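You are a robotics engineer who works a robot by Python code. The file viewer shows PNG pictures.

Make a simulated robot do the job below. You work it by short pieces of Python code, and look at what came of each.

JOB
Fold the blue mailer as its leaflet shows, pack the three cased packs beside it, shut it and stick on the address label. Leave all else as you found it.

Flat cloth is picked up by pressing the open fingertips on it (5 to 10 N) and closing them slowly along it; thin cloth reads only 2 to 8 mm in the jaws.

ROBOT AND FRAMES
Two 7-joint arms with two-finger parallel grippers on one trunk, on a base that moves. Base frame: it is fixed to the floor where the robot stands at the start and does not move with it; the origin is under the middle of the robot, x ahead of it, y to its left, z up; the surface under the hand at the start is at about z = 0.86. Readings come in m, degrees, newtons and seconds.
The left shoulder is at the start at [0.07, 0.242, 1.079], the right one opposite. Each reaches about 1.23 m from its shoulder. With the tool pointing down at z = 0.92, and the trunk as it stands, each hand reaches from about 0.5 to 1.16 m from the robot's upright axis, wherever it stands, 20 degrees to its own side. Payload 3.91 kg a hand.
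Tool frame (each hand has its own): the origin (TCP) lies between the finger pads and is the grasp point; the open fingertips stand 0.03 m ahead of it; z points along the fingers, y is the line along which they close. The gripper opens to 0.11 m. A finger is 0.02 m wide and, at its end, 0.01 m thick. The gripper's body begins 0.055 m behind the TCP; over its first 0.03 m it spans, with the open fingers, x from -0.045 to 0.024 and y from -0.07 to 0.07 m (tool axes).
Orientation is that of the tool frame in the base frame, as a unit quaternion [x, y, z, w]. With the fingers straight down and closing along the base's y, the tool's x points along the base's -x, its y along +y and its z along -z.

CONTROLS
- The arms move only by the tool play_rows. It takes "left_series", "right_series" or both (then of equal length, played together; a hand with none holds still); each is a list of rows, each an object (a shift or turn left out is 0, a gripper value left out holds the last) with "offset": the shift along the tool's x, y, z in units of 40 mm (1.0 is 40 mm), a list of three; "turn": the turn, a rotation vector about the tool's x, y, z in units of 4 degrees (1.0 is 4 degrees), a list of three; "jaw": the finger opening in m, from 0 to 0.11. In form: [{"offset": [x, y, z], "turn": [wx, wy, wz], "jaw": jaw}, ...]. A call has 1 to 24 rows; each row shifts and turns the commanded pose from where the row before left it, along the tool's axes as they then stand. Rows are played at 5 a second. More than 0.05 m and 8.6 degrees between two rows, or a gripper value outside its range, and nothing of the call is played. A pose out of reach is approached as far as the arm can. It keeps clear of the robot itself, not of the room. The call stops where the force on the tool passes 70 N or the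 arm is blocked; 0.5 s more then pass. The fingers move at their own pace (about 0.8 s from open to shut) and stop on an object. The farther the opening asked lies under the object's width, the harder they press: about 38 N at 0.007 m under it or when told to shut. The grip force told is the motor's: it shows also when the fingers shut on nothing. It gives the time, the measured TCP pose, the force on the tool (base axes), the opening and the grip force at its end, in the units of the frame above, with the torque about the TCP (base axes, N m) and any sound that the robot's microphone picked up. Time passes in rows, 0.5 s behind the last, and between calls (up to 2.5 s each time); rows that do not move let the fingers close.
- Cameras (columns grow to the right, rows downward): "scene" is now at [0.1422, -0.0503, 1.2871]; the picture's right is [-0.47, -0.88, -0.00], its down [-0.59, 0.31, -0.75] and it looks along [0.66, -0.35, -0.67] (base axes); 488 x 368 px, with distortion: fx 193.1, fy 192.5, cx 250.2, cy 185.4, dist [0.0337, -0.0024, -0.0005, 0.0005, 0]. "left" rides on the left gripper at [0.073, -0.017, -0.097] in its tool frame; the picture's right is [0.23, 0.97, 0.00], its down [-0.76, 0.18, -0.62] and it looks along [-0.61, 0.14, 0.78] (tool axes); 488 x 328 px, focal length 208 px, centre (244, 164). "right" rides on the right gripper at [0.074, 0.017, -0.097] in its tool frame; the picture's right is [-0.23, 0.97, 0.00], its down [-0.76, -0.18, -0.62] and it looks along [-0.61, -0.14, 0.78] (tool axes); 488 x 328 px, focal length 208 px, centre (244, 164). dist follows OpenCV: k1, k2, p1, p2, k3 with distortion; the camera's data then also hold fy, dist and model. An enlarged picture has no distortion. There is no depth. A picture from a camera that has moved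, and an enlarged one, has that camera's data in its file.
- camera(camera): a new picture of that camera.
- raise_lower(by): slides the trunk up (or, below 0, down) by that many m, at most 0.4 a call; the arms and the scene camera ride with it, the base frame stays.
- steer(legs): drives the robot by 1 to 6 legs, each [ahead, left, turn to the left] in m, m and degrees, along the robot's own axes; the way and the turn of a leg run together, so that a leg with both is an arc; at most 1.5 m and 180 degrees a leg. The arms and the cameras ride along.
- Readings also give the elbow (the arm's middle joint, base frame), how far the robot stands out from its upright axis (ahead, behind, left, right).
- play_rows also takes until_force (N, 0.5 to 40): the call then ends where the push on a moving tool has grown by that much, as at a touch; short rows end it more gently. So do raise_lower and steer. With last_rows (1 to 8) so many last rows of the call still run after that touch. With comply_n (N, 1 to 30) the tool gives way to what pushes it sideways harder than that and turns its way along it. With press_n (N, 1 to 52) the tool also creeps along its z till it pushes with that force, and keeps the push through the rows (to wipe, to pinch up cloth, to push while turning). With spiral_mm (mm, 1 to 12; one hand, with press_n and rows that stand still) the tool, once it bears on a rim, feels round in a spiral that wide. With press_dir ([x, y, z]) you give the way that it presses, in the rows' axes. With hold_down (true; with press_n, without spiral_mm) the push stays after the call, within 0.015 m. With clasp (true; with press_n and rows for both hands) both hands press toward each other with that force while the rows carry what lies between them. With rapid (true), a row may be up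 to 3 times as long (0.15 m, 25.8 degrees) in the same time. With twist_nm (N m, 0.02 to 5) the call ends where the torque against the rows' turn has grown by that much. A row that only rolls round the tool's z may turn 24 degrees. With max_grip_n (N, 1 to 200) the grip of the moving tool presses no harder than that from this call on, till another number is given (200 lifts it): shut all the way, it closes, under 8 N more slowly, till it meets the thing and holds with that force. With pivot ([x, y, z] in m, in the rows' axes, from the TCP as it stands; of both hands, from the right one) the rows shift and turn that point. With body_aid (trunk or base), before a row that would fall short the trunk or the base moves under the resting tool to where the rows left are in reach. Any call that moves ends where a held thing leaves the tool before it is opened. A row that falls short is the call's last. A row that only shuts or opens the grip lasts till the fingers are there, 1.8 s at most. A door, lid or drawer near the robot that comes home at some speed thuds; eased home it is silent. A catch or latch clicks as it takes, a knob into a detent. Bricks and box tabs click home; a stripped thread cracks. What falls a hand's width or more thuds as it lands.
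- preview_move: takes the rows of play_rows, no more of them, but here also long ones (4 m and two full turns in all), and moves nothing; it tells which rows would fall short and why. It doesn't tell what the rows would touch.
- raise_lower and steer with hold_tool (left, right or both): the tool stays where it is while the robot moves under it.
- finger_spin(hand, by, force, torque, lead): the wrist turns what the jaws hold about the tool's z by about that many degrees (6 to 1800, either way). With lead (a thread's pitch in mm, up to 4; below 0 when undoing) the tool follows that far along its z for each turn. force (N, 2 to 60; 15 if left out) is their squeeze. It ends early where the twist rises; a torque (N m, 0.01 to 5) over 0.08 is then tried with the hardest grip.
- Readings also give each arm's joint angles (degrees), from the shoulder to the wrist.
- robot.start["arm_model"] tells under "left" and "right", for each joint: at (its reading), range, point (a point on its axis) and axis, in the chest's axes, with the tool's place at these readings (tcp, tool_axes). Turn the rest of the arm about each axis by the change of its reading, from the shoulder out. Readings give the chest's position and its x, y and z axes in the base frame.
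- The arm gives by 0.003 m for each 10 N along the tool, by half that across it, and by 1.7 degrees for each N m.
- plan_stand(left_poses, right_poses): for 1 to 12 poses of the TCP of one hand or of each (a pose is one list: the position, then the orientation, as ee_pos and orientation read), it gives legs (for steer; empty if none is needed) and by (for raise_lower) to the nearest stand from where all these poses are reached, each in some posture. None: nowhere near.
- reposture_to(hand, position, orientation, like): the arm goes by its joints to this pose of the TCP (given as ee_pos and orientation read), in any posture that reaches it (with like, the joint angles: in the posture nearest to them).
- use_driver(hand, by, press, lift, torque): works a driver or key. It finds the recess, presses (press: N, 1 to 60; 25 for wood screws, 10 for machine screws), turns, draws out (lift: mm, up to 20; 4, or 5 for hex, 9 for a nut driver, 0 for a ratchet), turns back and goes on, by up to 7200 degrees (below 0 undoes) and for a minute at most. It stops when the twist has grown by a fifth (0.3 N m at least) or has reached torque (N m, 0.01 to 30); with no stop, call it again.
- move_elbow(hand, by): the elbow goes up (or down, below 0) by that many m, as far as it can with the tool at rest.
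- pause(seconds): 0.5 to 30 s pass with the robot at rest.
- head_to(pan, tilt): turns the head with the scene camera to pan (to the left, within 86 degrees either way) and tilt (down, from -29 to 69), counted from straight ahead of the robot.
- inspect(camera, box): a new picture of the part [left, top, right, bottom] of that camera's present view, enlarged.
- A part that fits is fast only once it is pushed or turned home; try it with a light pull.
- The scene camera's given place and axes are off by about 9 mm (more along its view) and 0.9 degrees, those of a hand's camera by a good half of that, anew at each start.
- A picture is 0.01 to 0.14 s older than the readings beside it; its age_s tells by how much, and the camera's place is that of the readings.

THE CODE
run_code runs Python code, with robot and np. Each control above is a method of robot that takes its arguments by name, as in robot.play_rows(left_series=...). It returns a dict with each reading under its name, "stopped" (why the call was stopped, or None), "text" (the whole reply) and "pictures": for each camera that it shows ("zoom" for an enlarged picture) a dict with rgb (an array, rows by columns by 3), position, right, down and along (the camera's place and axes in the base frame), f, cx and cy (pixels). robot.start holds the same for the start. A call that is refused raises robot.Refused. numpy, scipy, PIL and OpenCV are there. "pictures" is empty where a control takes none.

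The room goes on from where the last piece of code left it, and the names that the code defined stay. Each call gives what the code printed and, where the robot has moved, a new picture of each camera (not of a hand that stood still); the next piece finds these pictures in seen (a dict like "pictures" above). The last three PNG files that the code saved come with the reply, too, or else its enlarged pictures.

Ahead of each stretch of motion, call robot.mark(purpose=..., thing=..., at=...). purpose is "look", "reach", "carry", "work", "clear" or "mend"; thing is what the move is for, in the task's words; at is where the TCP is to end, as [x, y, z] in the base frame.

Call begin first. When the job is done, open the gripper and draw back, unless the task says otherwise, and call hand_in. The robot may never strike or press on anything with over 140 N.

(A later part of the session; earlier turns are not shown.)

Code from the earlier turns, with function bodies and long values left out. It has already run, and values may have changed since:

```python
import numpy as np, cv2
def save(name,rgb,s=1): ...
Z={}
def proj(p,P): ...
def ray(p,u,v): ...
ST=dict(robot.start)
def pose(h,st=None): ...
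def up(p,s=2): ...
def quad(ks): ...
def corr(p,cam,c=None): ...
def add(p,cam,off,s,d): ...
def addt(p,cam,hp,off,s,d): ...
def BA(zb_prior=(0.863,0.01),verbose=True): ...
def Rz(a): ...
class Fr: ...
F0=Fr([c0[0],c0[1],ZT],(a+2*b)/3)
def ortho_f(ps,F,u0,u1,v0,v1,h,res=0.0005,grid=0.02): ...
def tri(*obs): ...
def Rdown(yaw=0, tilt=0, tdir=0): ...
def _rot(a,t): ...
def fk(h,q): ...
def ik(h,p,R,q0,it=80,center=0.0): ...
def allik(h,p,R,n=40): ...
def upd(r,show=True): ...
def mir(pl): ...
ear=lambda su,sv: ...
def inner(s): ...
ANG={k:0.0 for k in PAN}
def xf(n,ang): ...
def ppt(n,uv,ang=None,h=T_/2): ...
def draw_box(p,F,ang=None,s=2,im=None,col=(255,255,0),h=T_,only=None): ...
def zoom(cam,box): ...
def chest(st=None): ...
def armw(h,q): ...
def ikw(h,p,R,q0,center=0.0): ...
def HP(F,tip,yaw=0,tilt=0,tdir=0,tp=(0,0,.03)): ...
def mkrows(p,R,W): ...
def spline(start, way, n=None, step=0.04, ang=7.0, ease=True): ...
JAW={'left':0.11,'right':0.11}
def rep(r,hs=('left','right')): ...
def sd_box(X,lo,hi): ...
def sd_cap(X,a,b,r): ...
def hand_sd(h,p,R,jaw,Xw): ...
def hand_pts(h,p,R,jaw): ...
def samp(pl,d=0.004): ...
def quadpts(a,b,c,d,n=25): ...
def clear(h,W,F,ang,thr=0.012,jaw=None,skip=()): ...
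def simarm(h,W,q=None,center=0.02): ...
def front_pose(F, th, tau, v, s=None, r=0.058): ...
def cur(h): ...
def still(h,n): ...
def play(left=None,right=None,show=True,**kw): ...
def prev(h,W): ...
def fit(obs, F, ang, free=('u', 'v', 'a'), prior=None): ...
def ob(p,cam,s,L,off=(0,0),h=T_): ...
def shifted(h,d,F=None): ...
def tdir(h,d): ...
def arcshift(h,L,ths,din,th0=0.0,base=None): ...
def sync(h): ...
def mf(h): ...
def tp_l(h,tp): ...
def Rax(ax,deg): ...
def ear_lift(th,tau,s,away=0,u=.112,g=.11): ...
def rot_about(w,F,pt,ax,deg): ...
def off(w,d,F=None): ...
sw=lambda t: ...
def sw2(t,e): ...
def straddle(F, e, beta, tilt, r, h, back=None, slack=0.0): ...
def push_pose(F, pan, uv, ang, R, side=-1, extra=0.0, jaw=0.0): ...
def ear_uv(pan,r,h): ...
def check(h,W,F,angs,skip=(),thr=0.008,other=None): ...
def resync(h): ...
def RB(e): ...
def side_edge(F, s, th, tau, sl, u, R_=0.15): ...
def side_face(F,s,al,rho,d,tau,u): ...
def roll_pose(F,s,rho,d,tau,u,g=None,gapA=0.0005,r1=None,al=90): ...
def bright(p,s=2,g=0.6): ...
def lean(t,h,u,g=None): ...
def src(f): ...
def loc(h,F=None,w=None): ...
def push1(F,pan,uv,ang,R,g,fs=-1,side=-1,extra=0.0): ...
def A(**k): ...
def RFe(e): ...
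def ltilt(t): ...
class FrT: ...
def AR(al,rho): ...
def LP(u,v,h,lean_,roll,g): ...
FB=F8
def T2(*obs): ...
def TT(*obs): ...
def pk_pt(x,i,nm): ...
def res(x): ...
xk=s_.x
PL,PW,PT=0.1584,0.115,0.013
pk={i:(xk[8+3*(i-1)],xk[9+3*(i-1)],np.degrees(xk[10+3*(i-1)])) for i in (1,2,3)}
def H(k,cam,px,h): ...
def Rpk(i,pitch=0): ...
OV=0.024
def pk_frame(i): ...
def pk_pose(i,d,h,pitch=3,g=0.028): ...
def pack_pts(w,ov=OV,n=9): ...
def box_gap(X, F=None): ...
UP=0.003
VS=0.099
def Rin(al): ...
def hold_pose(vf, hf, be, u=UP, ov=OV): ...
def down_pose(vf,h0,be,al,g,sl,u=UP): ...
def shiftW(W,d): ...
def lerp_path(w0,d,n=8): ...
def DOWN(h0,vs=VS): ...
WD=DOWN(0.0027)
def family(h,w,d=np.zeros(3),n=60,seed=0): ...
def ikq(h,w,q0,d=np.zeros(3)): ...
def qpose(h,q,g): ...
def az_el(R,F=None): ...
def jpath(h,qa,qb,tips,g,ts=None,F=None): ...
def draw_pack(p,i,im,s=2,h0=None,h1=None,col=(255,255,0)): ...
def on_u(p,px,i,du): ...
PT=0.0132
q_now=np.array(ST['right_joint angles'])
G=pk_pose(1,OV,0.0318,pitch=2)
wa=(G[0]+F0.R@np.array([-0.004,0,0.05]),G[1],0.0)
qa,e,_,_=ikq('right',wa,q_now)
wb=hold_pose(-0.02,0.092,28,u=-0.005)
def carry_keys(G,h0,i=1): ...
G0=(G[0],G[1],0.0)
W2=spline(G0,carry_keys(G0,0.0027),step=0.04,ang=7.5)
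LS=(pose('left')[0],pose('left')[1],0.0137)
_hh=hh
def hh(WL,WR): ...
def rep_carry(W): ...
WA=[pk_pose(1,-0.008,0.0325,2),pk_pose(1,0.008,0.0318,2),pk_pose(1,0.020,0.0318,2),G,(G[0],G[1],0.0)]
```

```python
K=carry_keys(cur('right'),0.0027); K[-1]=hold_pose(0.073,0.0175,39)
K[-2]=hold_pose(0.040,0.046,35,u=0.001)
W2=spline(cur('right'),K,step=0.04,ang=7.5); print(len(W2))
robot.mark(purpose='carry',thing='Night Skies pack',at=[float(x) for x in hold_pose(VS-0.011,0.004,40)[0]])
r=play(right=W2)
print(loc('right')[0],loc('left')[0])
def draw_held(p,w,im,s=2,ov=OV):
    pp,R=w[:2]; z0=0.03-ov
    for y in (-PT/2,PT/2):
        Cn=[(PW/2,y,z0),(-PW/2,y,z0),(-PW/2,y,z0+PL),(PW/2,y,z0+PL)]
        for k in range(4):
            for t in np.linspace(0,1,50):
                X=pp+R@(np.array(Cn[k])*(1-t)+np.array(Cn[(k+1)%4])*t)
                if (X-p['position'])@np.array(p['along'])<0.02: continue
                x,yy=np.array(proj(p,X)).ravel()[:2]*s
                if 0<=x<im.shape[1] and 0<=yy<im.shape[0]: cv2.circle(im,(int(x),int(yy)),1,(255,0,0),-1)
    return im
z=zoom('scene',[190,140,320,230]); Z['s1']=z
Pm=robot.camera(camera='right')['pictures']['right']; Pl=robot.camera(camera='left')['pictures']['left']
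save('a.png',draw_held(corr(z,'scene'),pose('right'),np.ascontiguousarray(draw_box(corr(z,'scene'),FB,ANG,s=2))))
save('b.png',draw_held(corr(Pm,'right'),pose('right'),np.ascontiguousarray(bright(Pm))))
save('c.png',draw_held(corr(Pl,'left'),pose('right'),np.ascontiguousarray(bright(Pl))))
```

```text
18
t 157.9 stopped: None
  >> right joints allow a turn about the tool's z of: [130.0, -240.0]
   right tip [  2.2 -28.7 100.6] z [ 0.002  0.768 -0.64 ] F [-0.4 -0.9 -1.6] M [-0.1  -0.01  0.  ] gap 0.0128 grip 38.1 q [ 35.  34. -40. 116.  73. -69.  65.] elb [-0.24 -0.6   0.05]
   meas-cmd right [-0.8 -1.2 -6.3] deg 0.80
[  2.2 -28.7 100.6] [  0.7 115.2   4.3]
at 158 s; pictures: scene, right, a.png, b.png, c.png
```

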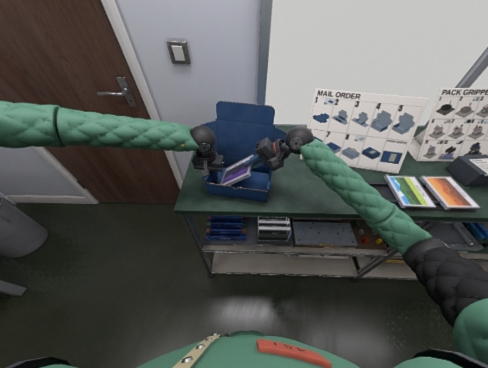

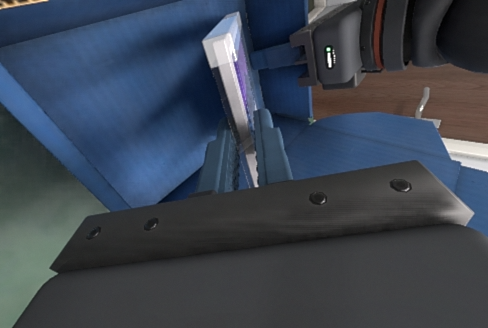

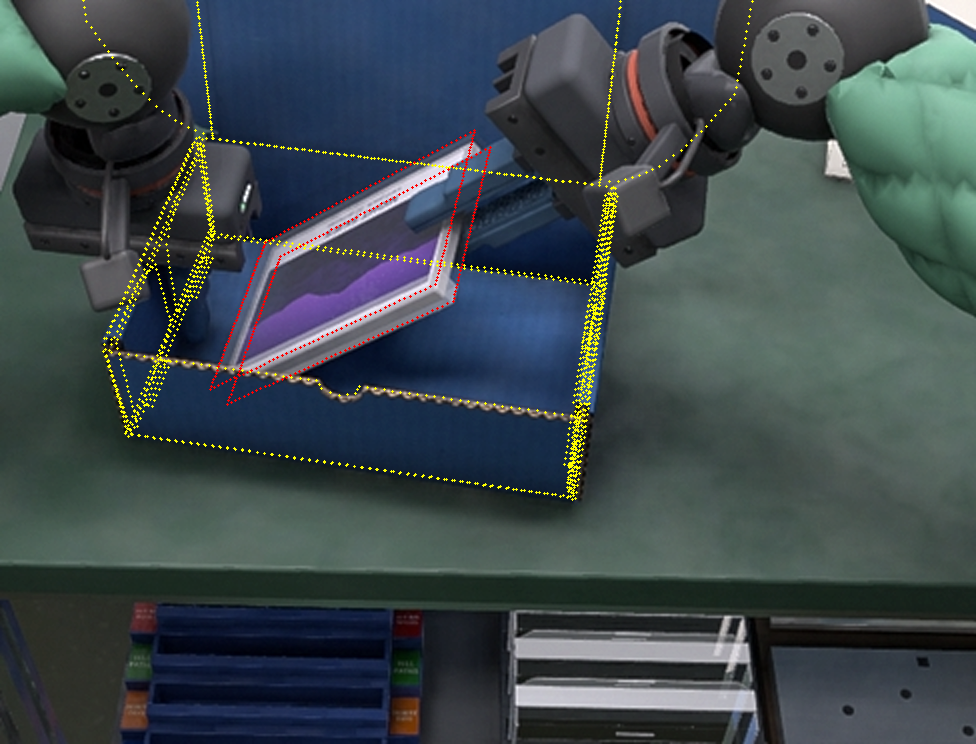

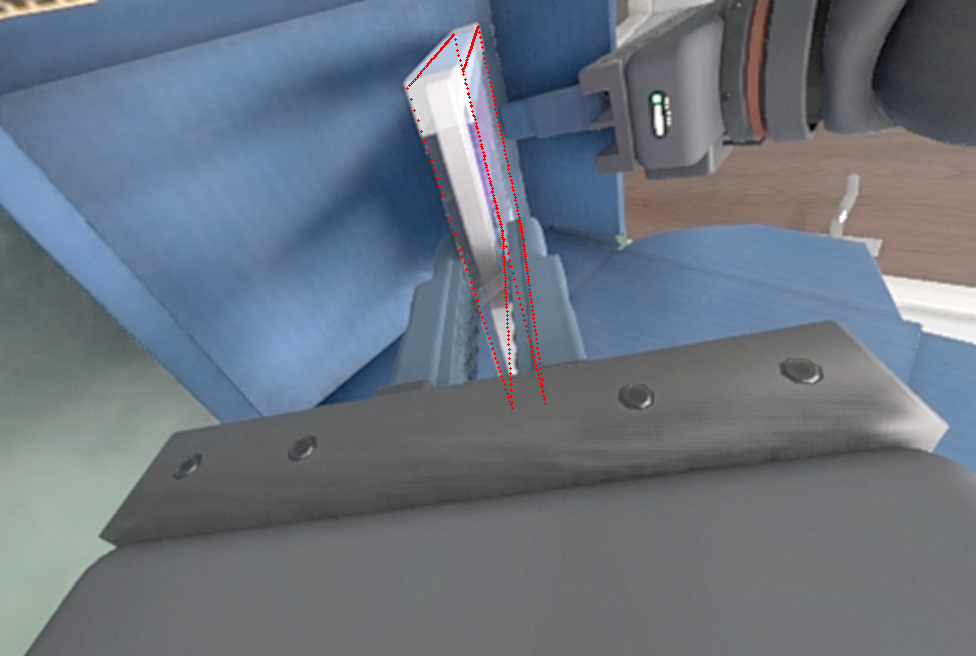

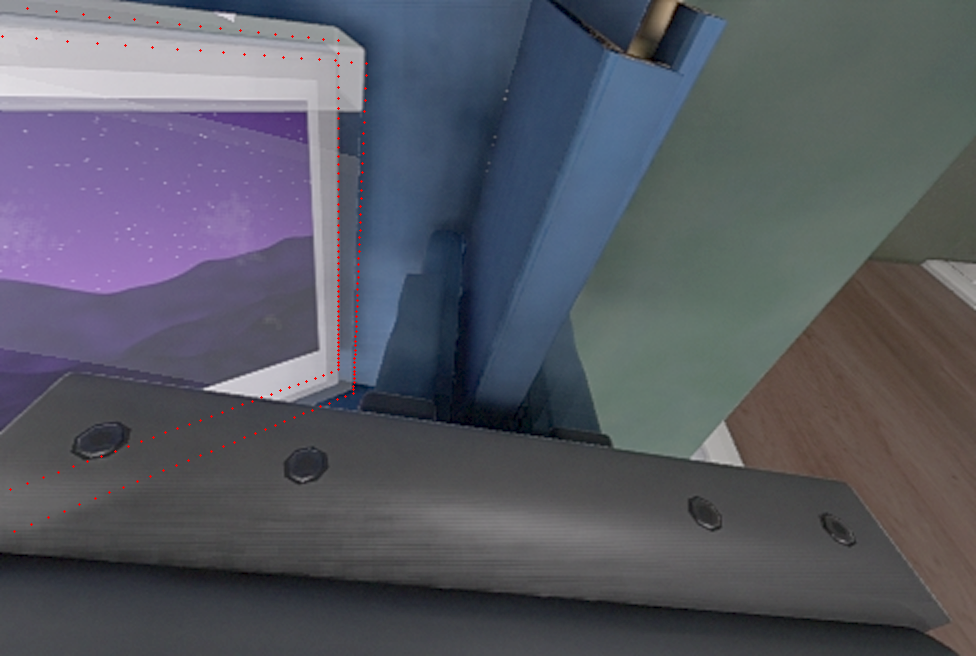

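```python
sync('right')
def far_edge(ov=OV):
    p,R=pose('right'); return np.round(FB.l(np.array([p+R@np.array([x,-PT/2,0.03-ov+PL]) for x in (PW/2,-PW/2)]))*1000,1)
print(far_edge())
def letdown(h0,vs=VS,u=UP):
    K=[hold_pose(vs-0.017,h0+0.004,40,u=u),hold_pose(vs-0.011,h0+0.0003,40,u=u)]
    K+=[down_pose(vs-0.011,h0,38,40.5,0.024,0.0235,u),down_pose(vs-0.009,h0,34,42,0.040,0.022,u),down_pose(vs-0.008,h0,29,45,0.056,0.020,u),down_pose(vs-0.006,h0,24,49,0.070,0.018,u),down_pose(vs-0.0045,h0,19,54,0.078,0.016,u),down_pose(vs-0.003,h0,14.5,59,0.078,0.015,u),down_pose(vs-0.002,h0,10.5,64,0.078,0.014,u),down_pose(vs-0.0015,h0,7.2,68,0.078,0.0135,u)]
    w=K[-1]
    K+=[(w[0]+FB.R@np.array([0,-0.005,-0.001]),w[1],w[2]),(w[0]+FB.R@np.array([0,-0.011,0.001]),w[1],w[2])]
    return K
WD=letdown(0.0027)
for w in WD: print(loc('right',w=w)[0],clear('right',w,FB,ANG,thr=0.012),hh(LS,w))
for cen in (0.05,0.1):
    o_=simarm('right',WD,center=cen); Qs=np.array(o_[0] if isinstance(o_,tuple) else o_)
    for q in Qs[[0,5,-1]]: print(np.round(q).astype(int),np.round(F0.l(armw('right',q)[2][3]),2))
prev('right',WD)
```

```text
[[-54.9  70.4   9.4]
 [ 60.1  70.2   9.6]]
[  3.  -16.7  98.1] {} 69
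[  3.  -10.7  94.4] {} 63
[  3.  -11.2  94.1] {} 55
[  3.  -11.6  91.4] {} 50
[  3.  -13.6  85.2] {} 45
[  3.  -13.5  76.5] {} 38
[  3.  -14.3  64.2] {} 35
[  3.  -16.2  49.6] {} 37
[  3.  -17.6  36.1] {'f-:floor': 11.9} 41
[  3.  -18.4  24.6] {'f-:floor': 3.6} 45
[  3.  -23.4  23.6] {'f-:floor': 2.6, 'f-:tR': 8.4, 'body:tR': 8.1, 'f-:iR': 8.4, 'body:iR': 8.1} 50
[  3.  -29.4  25.6] {'f-:floor': 4.8, 'f-:eBR': 11.4, 'f-:oR': 9.7, 'body:oR': 10.0, 'f-:tR': 3.6, 'body:tR': 7.3, 'f-:iR': 3.6, 'body:iR': 7.3} 54
right err max 0.0000 qmin [ 38.  35. -78. 110.  71. -72.  65.] qmax [ 63.  38. -44. 114.  76. -62.  80.]
[ 38  35 -44 114  75 -66  65] [-0.37 -0.49  0.07]
[ 49  38 -59 113  74 -64  72] [-0.33 -0.51  0.14]
[ 63  38 -78 110  73 -71  80] [-0.27 -0.5   0.22]
right err max 0.0000 qmin [ 40.  36. -79. 110.  72. -71.  66.] qmax [ 64.  40. -47. 114.  77. -59.  80.]
[ 40  36 -47 114  76 -64  66] [-0.37 -0.5   0.09]
[ 52  40 -63 113  75 -62  72] [-0.32 -0.52  0.16]
[ 64  38 -79 110  73 -70  80] [-0.27 -0.5   0.23]
right preview: every row is in reach
at 158 s; pictures: scene
```

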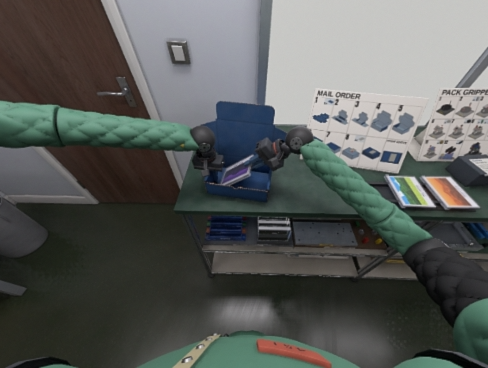

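```python
def tipc_pose(v,h,al,g,u=UP):
    R=Rin(al); return (FB.w((u,v,h))-R@np.array([0,-g/2,0.03]),R,g)
def letdown(h0,vs=VS,u=UP):
    K=[hold_pose(vs-0.018,h0+0.004,40,u=u),hold_pose(vs-0.011,h0+0.0003,40,u=u)]
    K+=[down_pose(vs-0.011,h0,38,40.5,0.024,0.0235,u),down_pose(vs-0.009,h0,34,42,0.040,0.022,u),down_pose(vs-0.008,h0,29,45,0.056,0.020,u),down_pose(vs-0.006,h0,24,49,0.070,0.018,u),down_pose(vs-0.0045,h0,19,54,0.078,0.016,u),down_pose(vs-0.003,h0,14.5,59,0.078,0.015,u),down_pose(vs-0.002,h0,10.5,64,0.078,0.014,u),down_pose(vs-0.0015,h0,7.2,68,0.078,0.0135,u)]
    K+=[tipc_pose(vs-PL-0.0005,h0+0.0062,70,0.078,u),tipc_pose(vs-PL-0.0045,h0+0.006,71.5,0.078,u),tipc_pose(vs-PL-0.009,h0+0.007,73,0.078,u)]
    return K
WD=letdown(0.0027)
for w in WD[-4:]: print(loc('right',w=w)[0],clear('right',w,FB,ANG,thr=0.012),hh(LS,w))
robot.mark(purpose='carry',thing='Night Skies pack',at=[float(x) for x in WD[-1][0]])
r=play(right=WD)
print(loc('right')[0],loc('left')[0])
z=zoom('scene',[190,140,320,230]); Z['s2']=z
Pm=robot.camera(camera='right')['pictures']['right']; Pl=robot.camera(camera='left')['pictures']['left']
wf=hold_pose(VS,0.0027,0)
save('a.png',draw_held(corr(z,'scene'),wf,np.ascontiguousarray(up(z,2))))
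save('b.png',draw_held(corr(Pm,'right'),wf,np.ascontiguousarray(bright(Pm))))
save('c.png',draw_held(corr(Pl,'left'),wf,np.ascontiguousarray(bright(Pl))))
```

```text
[  3.  -18.4  24.6] {'f-:floor': 3.6} 45
[  3.  -23.3  22.2] {'f-:floor': 2.9, 'f-:tR': 10.9, 'body:tR': 10.8, 'f-:iR': 10.9, 'body:iR': 10.8} 49
[  3.  -26.9  21.1] {'f-:floor': 2.9, 'f-:tR': 9.2, 'body:tR': 10.1, 'f-:iR': 9.2, 'body:iR': 10.1} 52
[  3.  -31.1  21.1] {'f-:floor': 4.3, 'f-:tR': 7.2, 'body:tR': 10.7, 'f-:iR': 7.2, 'body:iR': 10.7} 55
t 161.0 stopped: None
  >> right joints allow a turn about the tool's z of: [120.0, -250.0]
   right tip [  6.8 -31.7  20.7] z [ 0.004  0.28  -0.96 ] F [-0.4  0.7  0.1] M [ 0.02  0.02 -0.02] gap 0.078 grip 0.2 q [ 46.  30. -56. 110.  60. -93.  74.] elb [-0.17 -0.54  0.09]
   meas-cmd right [ 3.7 -0.3 -0.3] deg 0.77
[  6.8 -31.7  20.7] [  0.7 115.3   4.3]
at 161 s; pictures: scene, right, a.png, b.png, c.png
```

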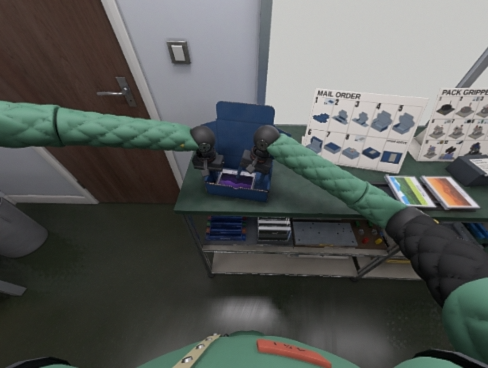

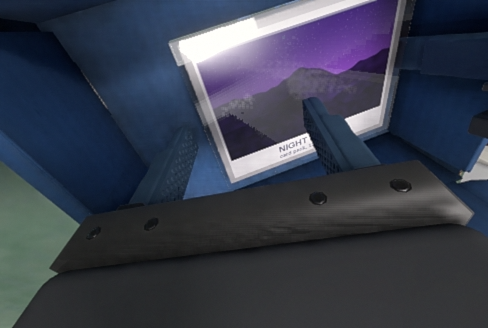

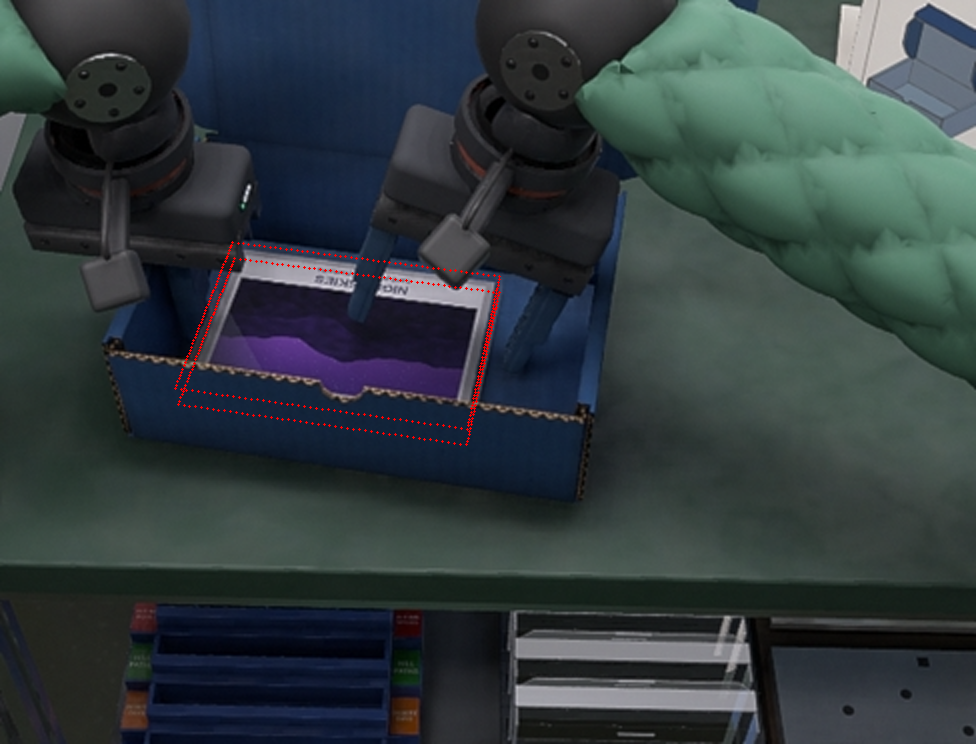

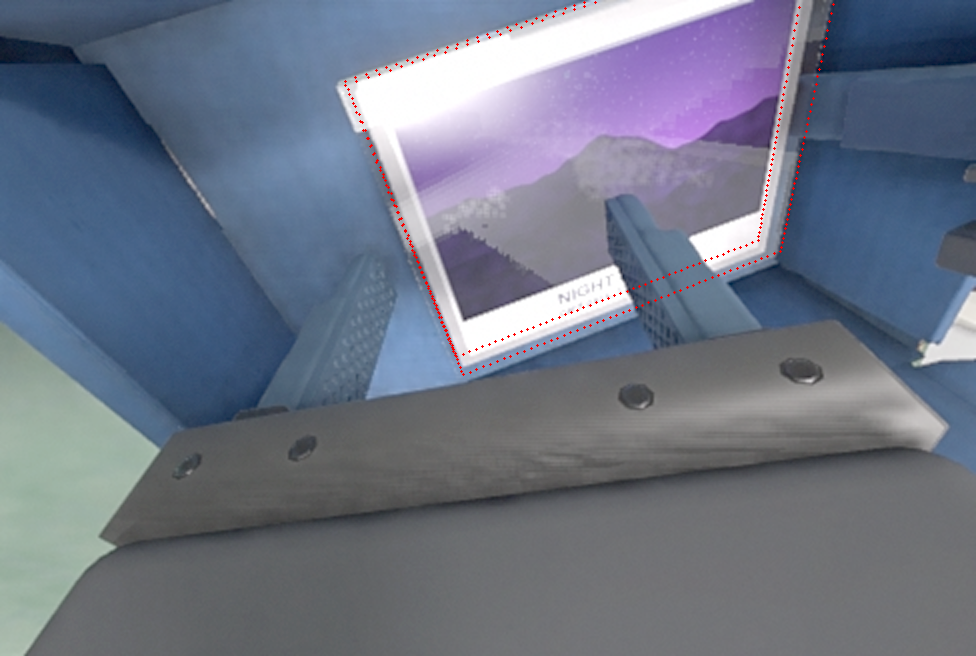

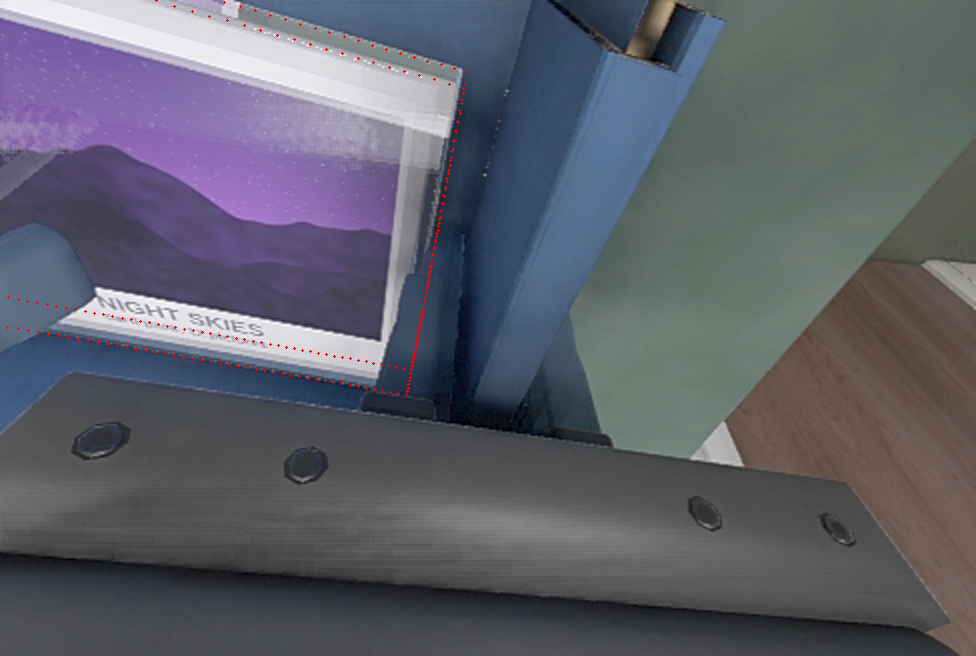

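```python
def AE(F,tip,az,el,g): return HP(F,tip,az-90,90-el,az+180)+(g,)
def back_keys(i):
    c=cur('right'); t=FB.l(c[0]+c[1][:,2]*0.03)
    K=[HP(FB,(t[0],t[1]-0.002,t[2]+0.035),0,19,-90)+(0.07,),HP(FB,(-0.004,-0.058,0.108),0,33,-92)+(0.04,),AE(F0,(-0.125,-0.135,0.118),66,39,0.028),AE(F0,(-0.18,-0.30,0.10),40,20,0.028)]
    v=pk[i][1]
    if i==3: K.append(AE(F0,(-0.208,-0.50,0.078),17,8,0.028))
    K+=[AE(F0,(-0.214,v+0.10,0.062),10 if i==2 else 6,5,0.028),pk_pose(i,-0.018,0.0325,2)]
    return K
sync('right')
W1=spline(cur('right'),back_keys(2),step=0.045,ang=7.8); print(len(W1))
for w in W1: print(loc('right',F0,w)[0],az_el(w[1]),clear('right',w,FB,ANG,thr=0.012),hh(LS,w))
prev('right',W1)
```

```text
19
[-54.4  35.8  45.3] (80, 72, 0) {} 53
[-57.6  30.2  80.9] (79, 66, 0) {} 61
[-67.1  16.1 106.2] (78, 59, -1) {} 85
[-78.   -7.5 110.5] (75, 53, -1) {} 114
[-92.1 -44.5 113.3] (72, 49, -1) {} 154
[-107.6  -87.4  115.7] (69, 44, -1) {} 202
[-122.7 -128.9  117.7] (66, 40, 0) {} 247
[-135.8 -166.2  117.9] (61, 35, -1) {} 287
[-149.1 -203.   114.8] (55, 31, -1) {} 326
[-162.1 -239.9  109.5] (49, 27, -1) {} 366
[-173.9 -277.3  103.4] (43, 23, -1) {} 406
[-183.8 -315.8   97.5] (37, 19, 0) {} 447
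[-193.5 -355.3   90.6] (31, 15, -1) {} 488
[-202.5 -395.2   82.7] (24, 12, -1) {} 529
[-209.7 -435.7   73.8] (18, 9, -1) {} 568
[-213.7 -476.6   64.2] (11, 6, 0) {} 595
[-214.2 -518.1   52.6] (5, 4, 0) {} 617
[-212.2 -560.8   39. ] (0, 3, 0) {} 639
[-210.5 -580.2   32.5] (-3, 2, 0) {} 650
right preview: every row is in reach
at 161 s; pictures: scene
```

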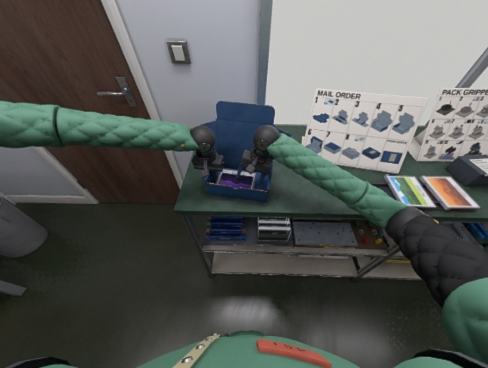

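```python
robot.mark(purpose='reach',thing='Hill Paths pack',at=[float(x) for x in W1[-1][0]])
r=play(right=W1)
print(loc('right',F0))
xk[2]=0.022; xk[3]=0.0352
Z['h1']=zoom('right',[150,50,350,200]); Z['h2']=zoom('right',[160,0,280,110])
save('a.png',draw_pack(corr(Z['h1'],'right'),2,np.ascontiguousarray(bright(Z['h1']))))
save('b.png',draw_pack(corr(Z['h2'],'right'),2,np.ascontiguousarray(bright(Z['h2']))))
```

```text
t 165.7 stopped: None
  >> right joints allow a turn about the tool's z of: [140.0, -360.0]
   right tip [ -45.4 -667.5   40.6] z [ 0.993  0.116 -0.036] F [-1.3  0.3 -0.1] M [ 0.01  0.   -0.03] gap 0.0283 grip 0.1 q [-37.  29.  31. 122.  62.  -8.  67.] elb [-0.77 -0.7   0.03]
   meas-cmd right [-2.8 -1.7  8.2] deg 0.61
(array([-213.5, -581.4,   40.6]), array([[ 0.053,  0.036,  0.998],
       [ 0.999,  0.009, -0.054],
       [-0.01 ,  0.999, -0.036]]))
at 166 s; pictures: scene, right, a.png, b.png
```

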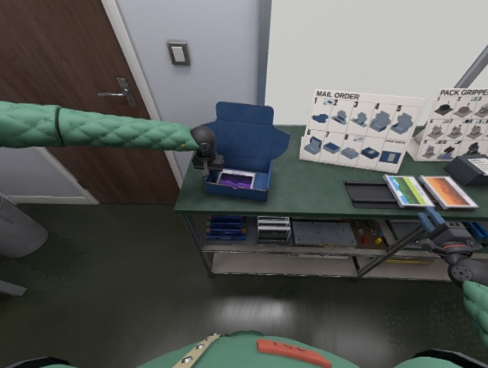

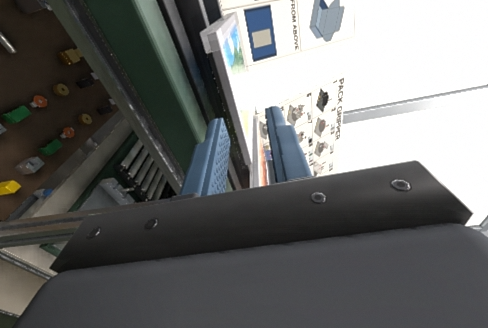

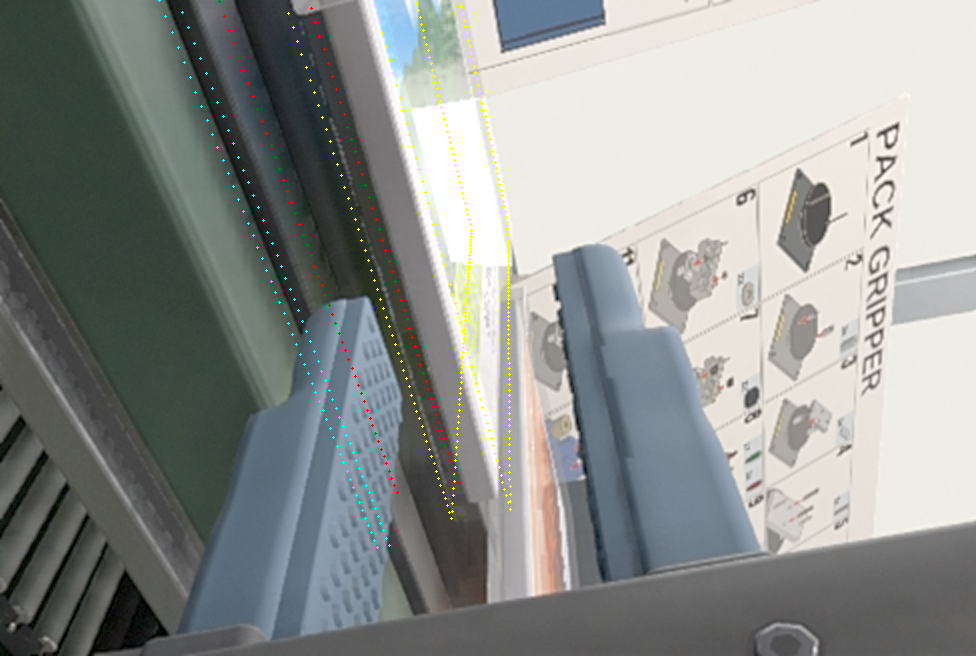

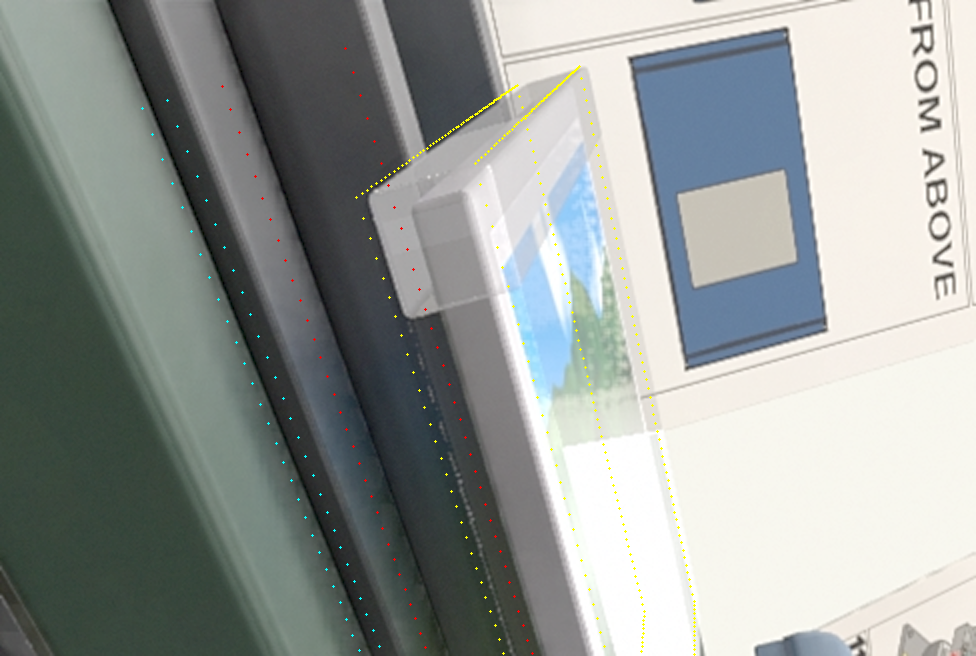

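```python
sync('right')
p2=corr(Z['h2'],'right')
b=on_u(p2,(370,197),2,0); t=on_u(p2,(488,166),2,0); print(b,t,on_u(p2,(485,560),2,0),'plate',on_u(p2,(215,170),2,0.009),on_u(p2,(395,630),2,0.009))
X,_=TT(('k2','scene',(331,595)),('p2','scene',(393,683)),('h2','right',(370,197))); c,Rw=pk_frame(2); print('bNL',np.round(Rw.T@(X-c)*1000,1))
hc=0.0328
G=pk_pose(2,OV,hc,2)
WA=[pk_pose(2,-0.013,0.0355,2),pk_pose(2,-0.004,hc+0.0003,2),pk_pose(2,0.010,hc,2),pk_pose(2,0.020,hc,2),G,(G[0],G[1],0.0)]
robot.mark(purpose='reach',thing='Hill Paths pack',at=[float(x) for x in G[0]])
r=play(right=WA)
print(loc('right',F0)[0])
Z['h3']=zoom('right',[150,20,350,170]); save('a.png',draw_held(corr(Z['h3'],'right'),pose('right'),np.ascontiguousarray(bright(Z['h3']))))
h0=0.0027+PT
K=carry_keys(cur('right'),h0,2); K[-1]=hold_pose(0.070,h0+0.017,37); K[-2]=hold_pose(0.036,h0+0.042,34,u=0.001)
W2=spline(cur('right'),K,step=0.045,ang=7.5); print(len(W2)); rep_carry(W2); prev('right',W2)
```

```text
[-79.2  57.2  23.4] [-79.2  57.   36.4] [-79.2  17.3  23.4] plate [-70.2  63.    5.2] [-70.2   7.7   6. ]
bNL [-80.9  58.4  22.7]
t 168.1 stopped: None
  >> right joints allow a turn about the tool's z of: [140.0, -360.0]
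   right tip [  -1.6 -659.2   30.7] z [ 0.993  0.115 -0.036] F [ 0.4 -0.1  0.7] M [ 0.03 -0.05 -0.05] gap 0.0126 grip 37.8 q [-30.  28.  28. 119.  59. -12.  67.] elb [-0.73 -0.68 -0.01]
   meas-cmd right [-0.7  1.8 -2. ] deg 0.50
[-169.  -580.6   30.7]
19
[-171.3 -582.7   57.3] (-3, 2, 0) {'f+:rack': 22.4, 'f-:rack': 12.4} {'R': 467, 'L': 703, 'F': 489, 'lid': 415, 'h': 46} 636 655
[-174.  -558.1   82. ] (1, 3, 0) {} {'R': 433, 'L': 669, 'F': 464, 'lid': 381, 'h': 67} 626 620
[-178.2 -509.6   95.6] (6, 5, 0) {} {'R': 375, 'L': 611, 'F': 410, 'lid': 323, 'h': 77} 596 560
[-178.9 -463.9  101.8] (11, 6, 0) {} {'R': 320, 'L': 557, 'F': 357, 'lid': 269, 'h': 81} 567 504
[-177.2 -417.7  106.1] (16, 7, 0) {} {'R': 266, 'L': 502, 'F': 301, 'lid': 215, 'h': 83} 537 449
[-174.1 -380.9  111.9] (22, 9, 0) {} {'R': 221, 'L': 457, 'F': 255, 'lid': 173, 'h': 85} 512 403
[-171.  -352.4  120.8] (28, 11, -1) {} {'R': 185, 'L': 421, 'F': 215, 'lid': 142, 'h': 89} 484 366
[-167.7 -328.1  131.6] (35, 13, -1) {} {'R': 155, 'L': 390, 'F': 181, 'lid': 121, 'h': 94} 460 335
[-163.8 -305.   142.3] (42, 15, -1) {} {'R': 129, 'L': 363, 'F': 150, 'lid': 110, 'h': 100} 437 307
[-159.  -280.1  151.1] (48, 17, 0) {} {'R': 104, 'L': 336, 'F': 120, 'lid': 92, 'h': 104} 413 279
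[-152.6 -250.5  156.2] (55, 20, 0) {} {'R': 75, 'L': 305, 'F': 89, 'lid': 63, 'h': 105} 383 248
[-141.3 -214.9  160.2] (60, 21, 0) {} {'R': 45, 'L': 270, 'F': 58, 'lid': 25, 'h': 105} 347 213
[-126.5 -174.9  163.6] (65, 23, -1) {} {'R': 27, 'L': 232, 'F': 38, 'lid': 18, 'h': 104} 306 174
[-110.4 -133.   166.2] (71, 25, 0) {} {'R': 31, 'L': 192, 'F': 35, 'lid': 20, 'h': 103} 264 135
[-95.3 -91.5 167.4] (76, 27, 0) {} {'R': 50, 'L': 155, 'F': 31, 'lid': 24, 'h': 101} 222 97
[-82.8 -53.1 165.5] (80, 29, 0) {} {'R': 66, 'L': 120, 'F': 24, 'lid': 26, 'h': 95} 182 62
[-71. -17. 147.] (80, 33, 0) {} {'R': 67, 'L': 83, 'F': 19, 'lid': 21, 'h': 69} 141 31
[-61.6  19.1 127.8] (80, 36, 0) {} {'R': 72, 'L': 50, 'F': 22, 'lid': 18, 'h': 44} 103 25
[-58.3  35.4 119.1] (80, 37, 0) {} {'R': 77, 'L': 35, 'F': 23, 'lid': 17, 'h': 33} 86 17
right preview: every row is in reach
at 168 s; pictures: scene, right, a.png
```

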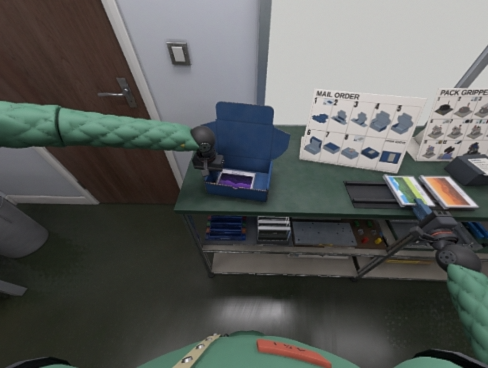

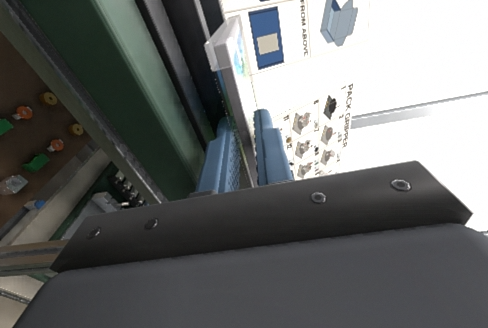

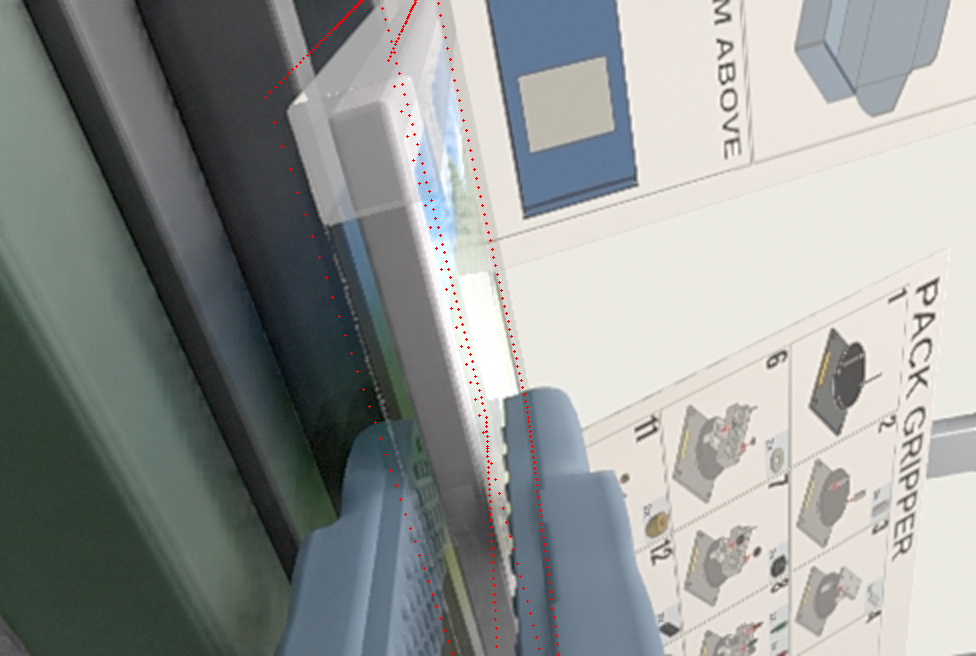

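```python
U2=0.001
K=carry_keys(cur('right'),h0,2); K[-1]=hold_pose(0.070,h0+0.019,37,u=U2); K[-2]=hold_pose(0.036,h0+0.044,34,u=-0.001); K[-3]=hold_pose(-0.02,0.100,28,u=-0.011)
W2=spline(cur('right'),K,step=0.045,ang=7.5)
robot.mark(purpose='carry',thing='Hill Paths pack',at=[float(x) for x in hold_pose(VS-0.011,h0,40)[0]])
r=play(right=W2)
print(loc('right')[0],loc('left')[0],far_edge())
z=zoom('scene',[190,140,320,230]); Z['s1']=z
Pm=robot.camera(camera='right')['pictures']['right']; Pl=robot.camera(camera='left')['pictures']['left']
save('a.png',draw_held(corr(z,'scene'),pose('right'),np.ascontiguousarray(up(z,2))))
save('c.png',draw_held(corr(Pl,'left'),pose('right'),np.ascontiguousarray(bright(Pl))))
```

```text
t 173.1 stopped: None
  >> right joints allow a turn about the tool's z of: [130.0, -240.0]
   right tip [ -0.8 -31.8 111.5] z [ 0.001  0.79  -0.613] F [ 0.4  0.2 -0.1] M [-0.08  0.01 -0.03] gap 0.0125 grip 38.0 q [ 33.  33. -38. 117.  74. -70.  64.] elb [-0.25 -0.6   0.04]
   meas-cmd right [-1.8  1.8 -9.2] deg 0.85
[ -0.8 -31.8 111.5] [  0.9 115.2   4.3] [[-58.1  70.2  23.7]
 [ 56.9  70.3  24. ]]
at 173 s; pictures: scene, right, a.png, c.png
```

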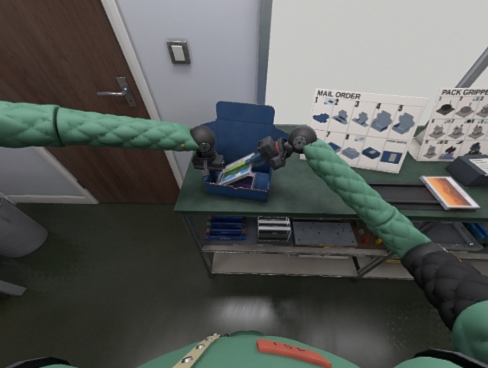

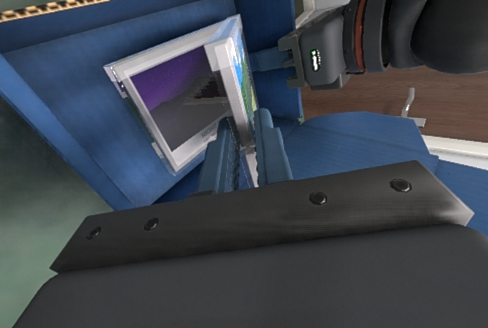

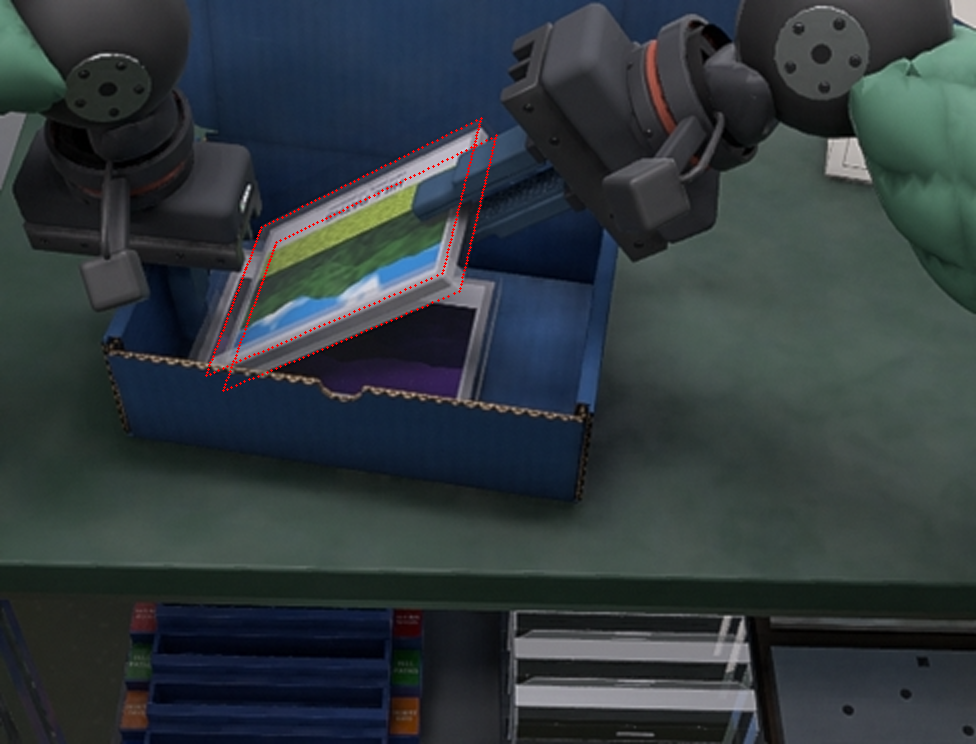

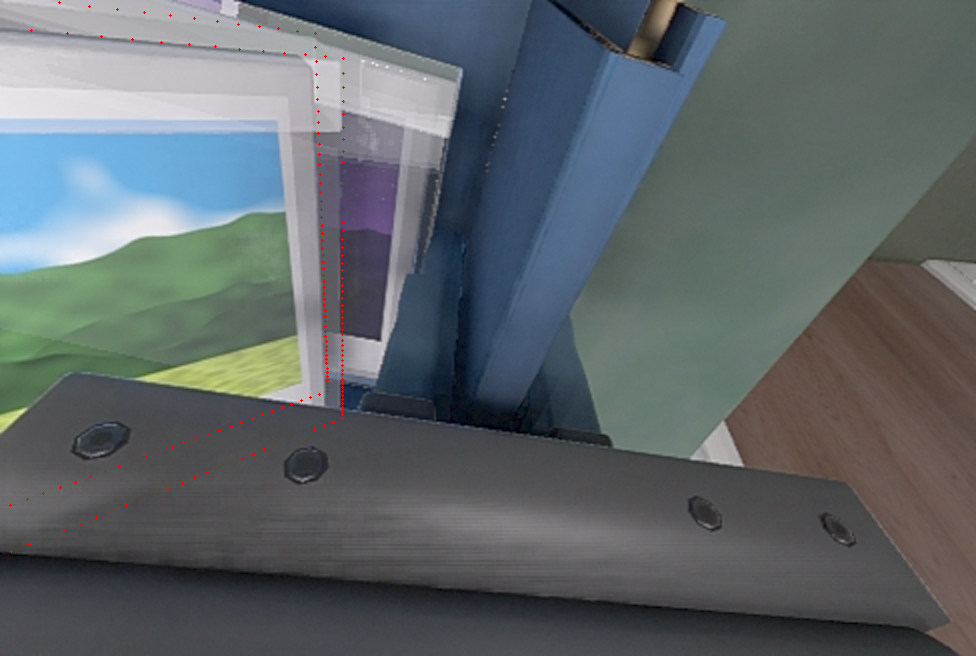

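```python
sync('right')
WD=letdown(h0,0.095,u=0.001)
bad=False
for w in WD:
    c=clear('right',w,FB,ANG,thr=0.008); d=hh(LS,w); print(loc('right',w=w)[0],c,d)
    bad|=(d<15) or any(v<2 for v in c.values())
print(round(1000*min(v.min() for v in hand_sd('left',LS[0],LS[1],LS[2],pack_pts(WD[1],n=25)).values()),1),{k:round(v.min()*1000,1) for k,v in hand_sd('left',LS[0],LS[1],LS[2],pack_pts(WD[1],n=25)).items()})
if not bad:
    robot.mark(purpose='carry',thing='Hill Paths pack',at=[float(x) for x in WD[-1][0]])
    r=play(right=WD)
    z=zoom('scene',[190,140,320,230]); Z['s2']=z
    Pm=robot.camera(camera='right')['pictures']['right']; Pl=robot.camera(camera='left')['pictures']['left']
    wf=hold_pose(0.095,h0,0)
    save('a.png',draw_held(corr(z,'scene'),wf,np.ascontiguousarray(up(z,2))))
    save('b.png',draw_held(corr(Pm,'right'),wf,np.ascontiguousarray(bright(Pm))))
    save('c.png',draw_held(corr(Pl,'left'),wf,np.ascontiguousarray(bright(Pl))))
```

```text
[  1.  -21.7 111.3] {} 74
[  1.  -14.7 107.6] {} 67
[  1.  -15.2 107.3] {} 59
[  1.  -15.6 104.6] {} 54
[  1.  -17.6  98.4] {} 49
[  1.  -17.5  89.7] {} 42
[  1.  -18.3  77.4] {} 37
[  1.  -20.2  62.8] {} 38
[  1.  -21.6  49.3] {} 42
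[  1.  -22.4  37.8] {} 44
[  1.  -27.3  35.4] {} 48
[  1.  -30.9  34.3] {} 51
[  1.  -35.1  34.3] {} 55
2.5 {'f+': np.float64(29.7), 'f-': np.float64(2.5), 'body': np.float64(25.3), 'wrist': np.float64(70.9), 'cam': np.float64(68.5)}
t 176.0 stopped: None
  >> right joints allow a turn about the tool's z of: [110.0, -250.0]
   right tip [  3.2 -35.2  35. ] z [ 0.001  0.283 -0.959] F [-0.2  0.   0. ] M [0.01 0.01 0.  ] gap 0.0779 grip 0.1 q [ 46.  29. -54. 111.  61. -95.  75.] elb [-0.17 -0.55  0.09]
   meas-cmd right [2.2 0.2 0.8] deg 0.59
at 176 s; pictures: scene, right, a.png, b.png, c.png
```

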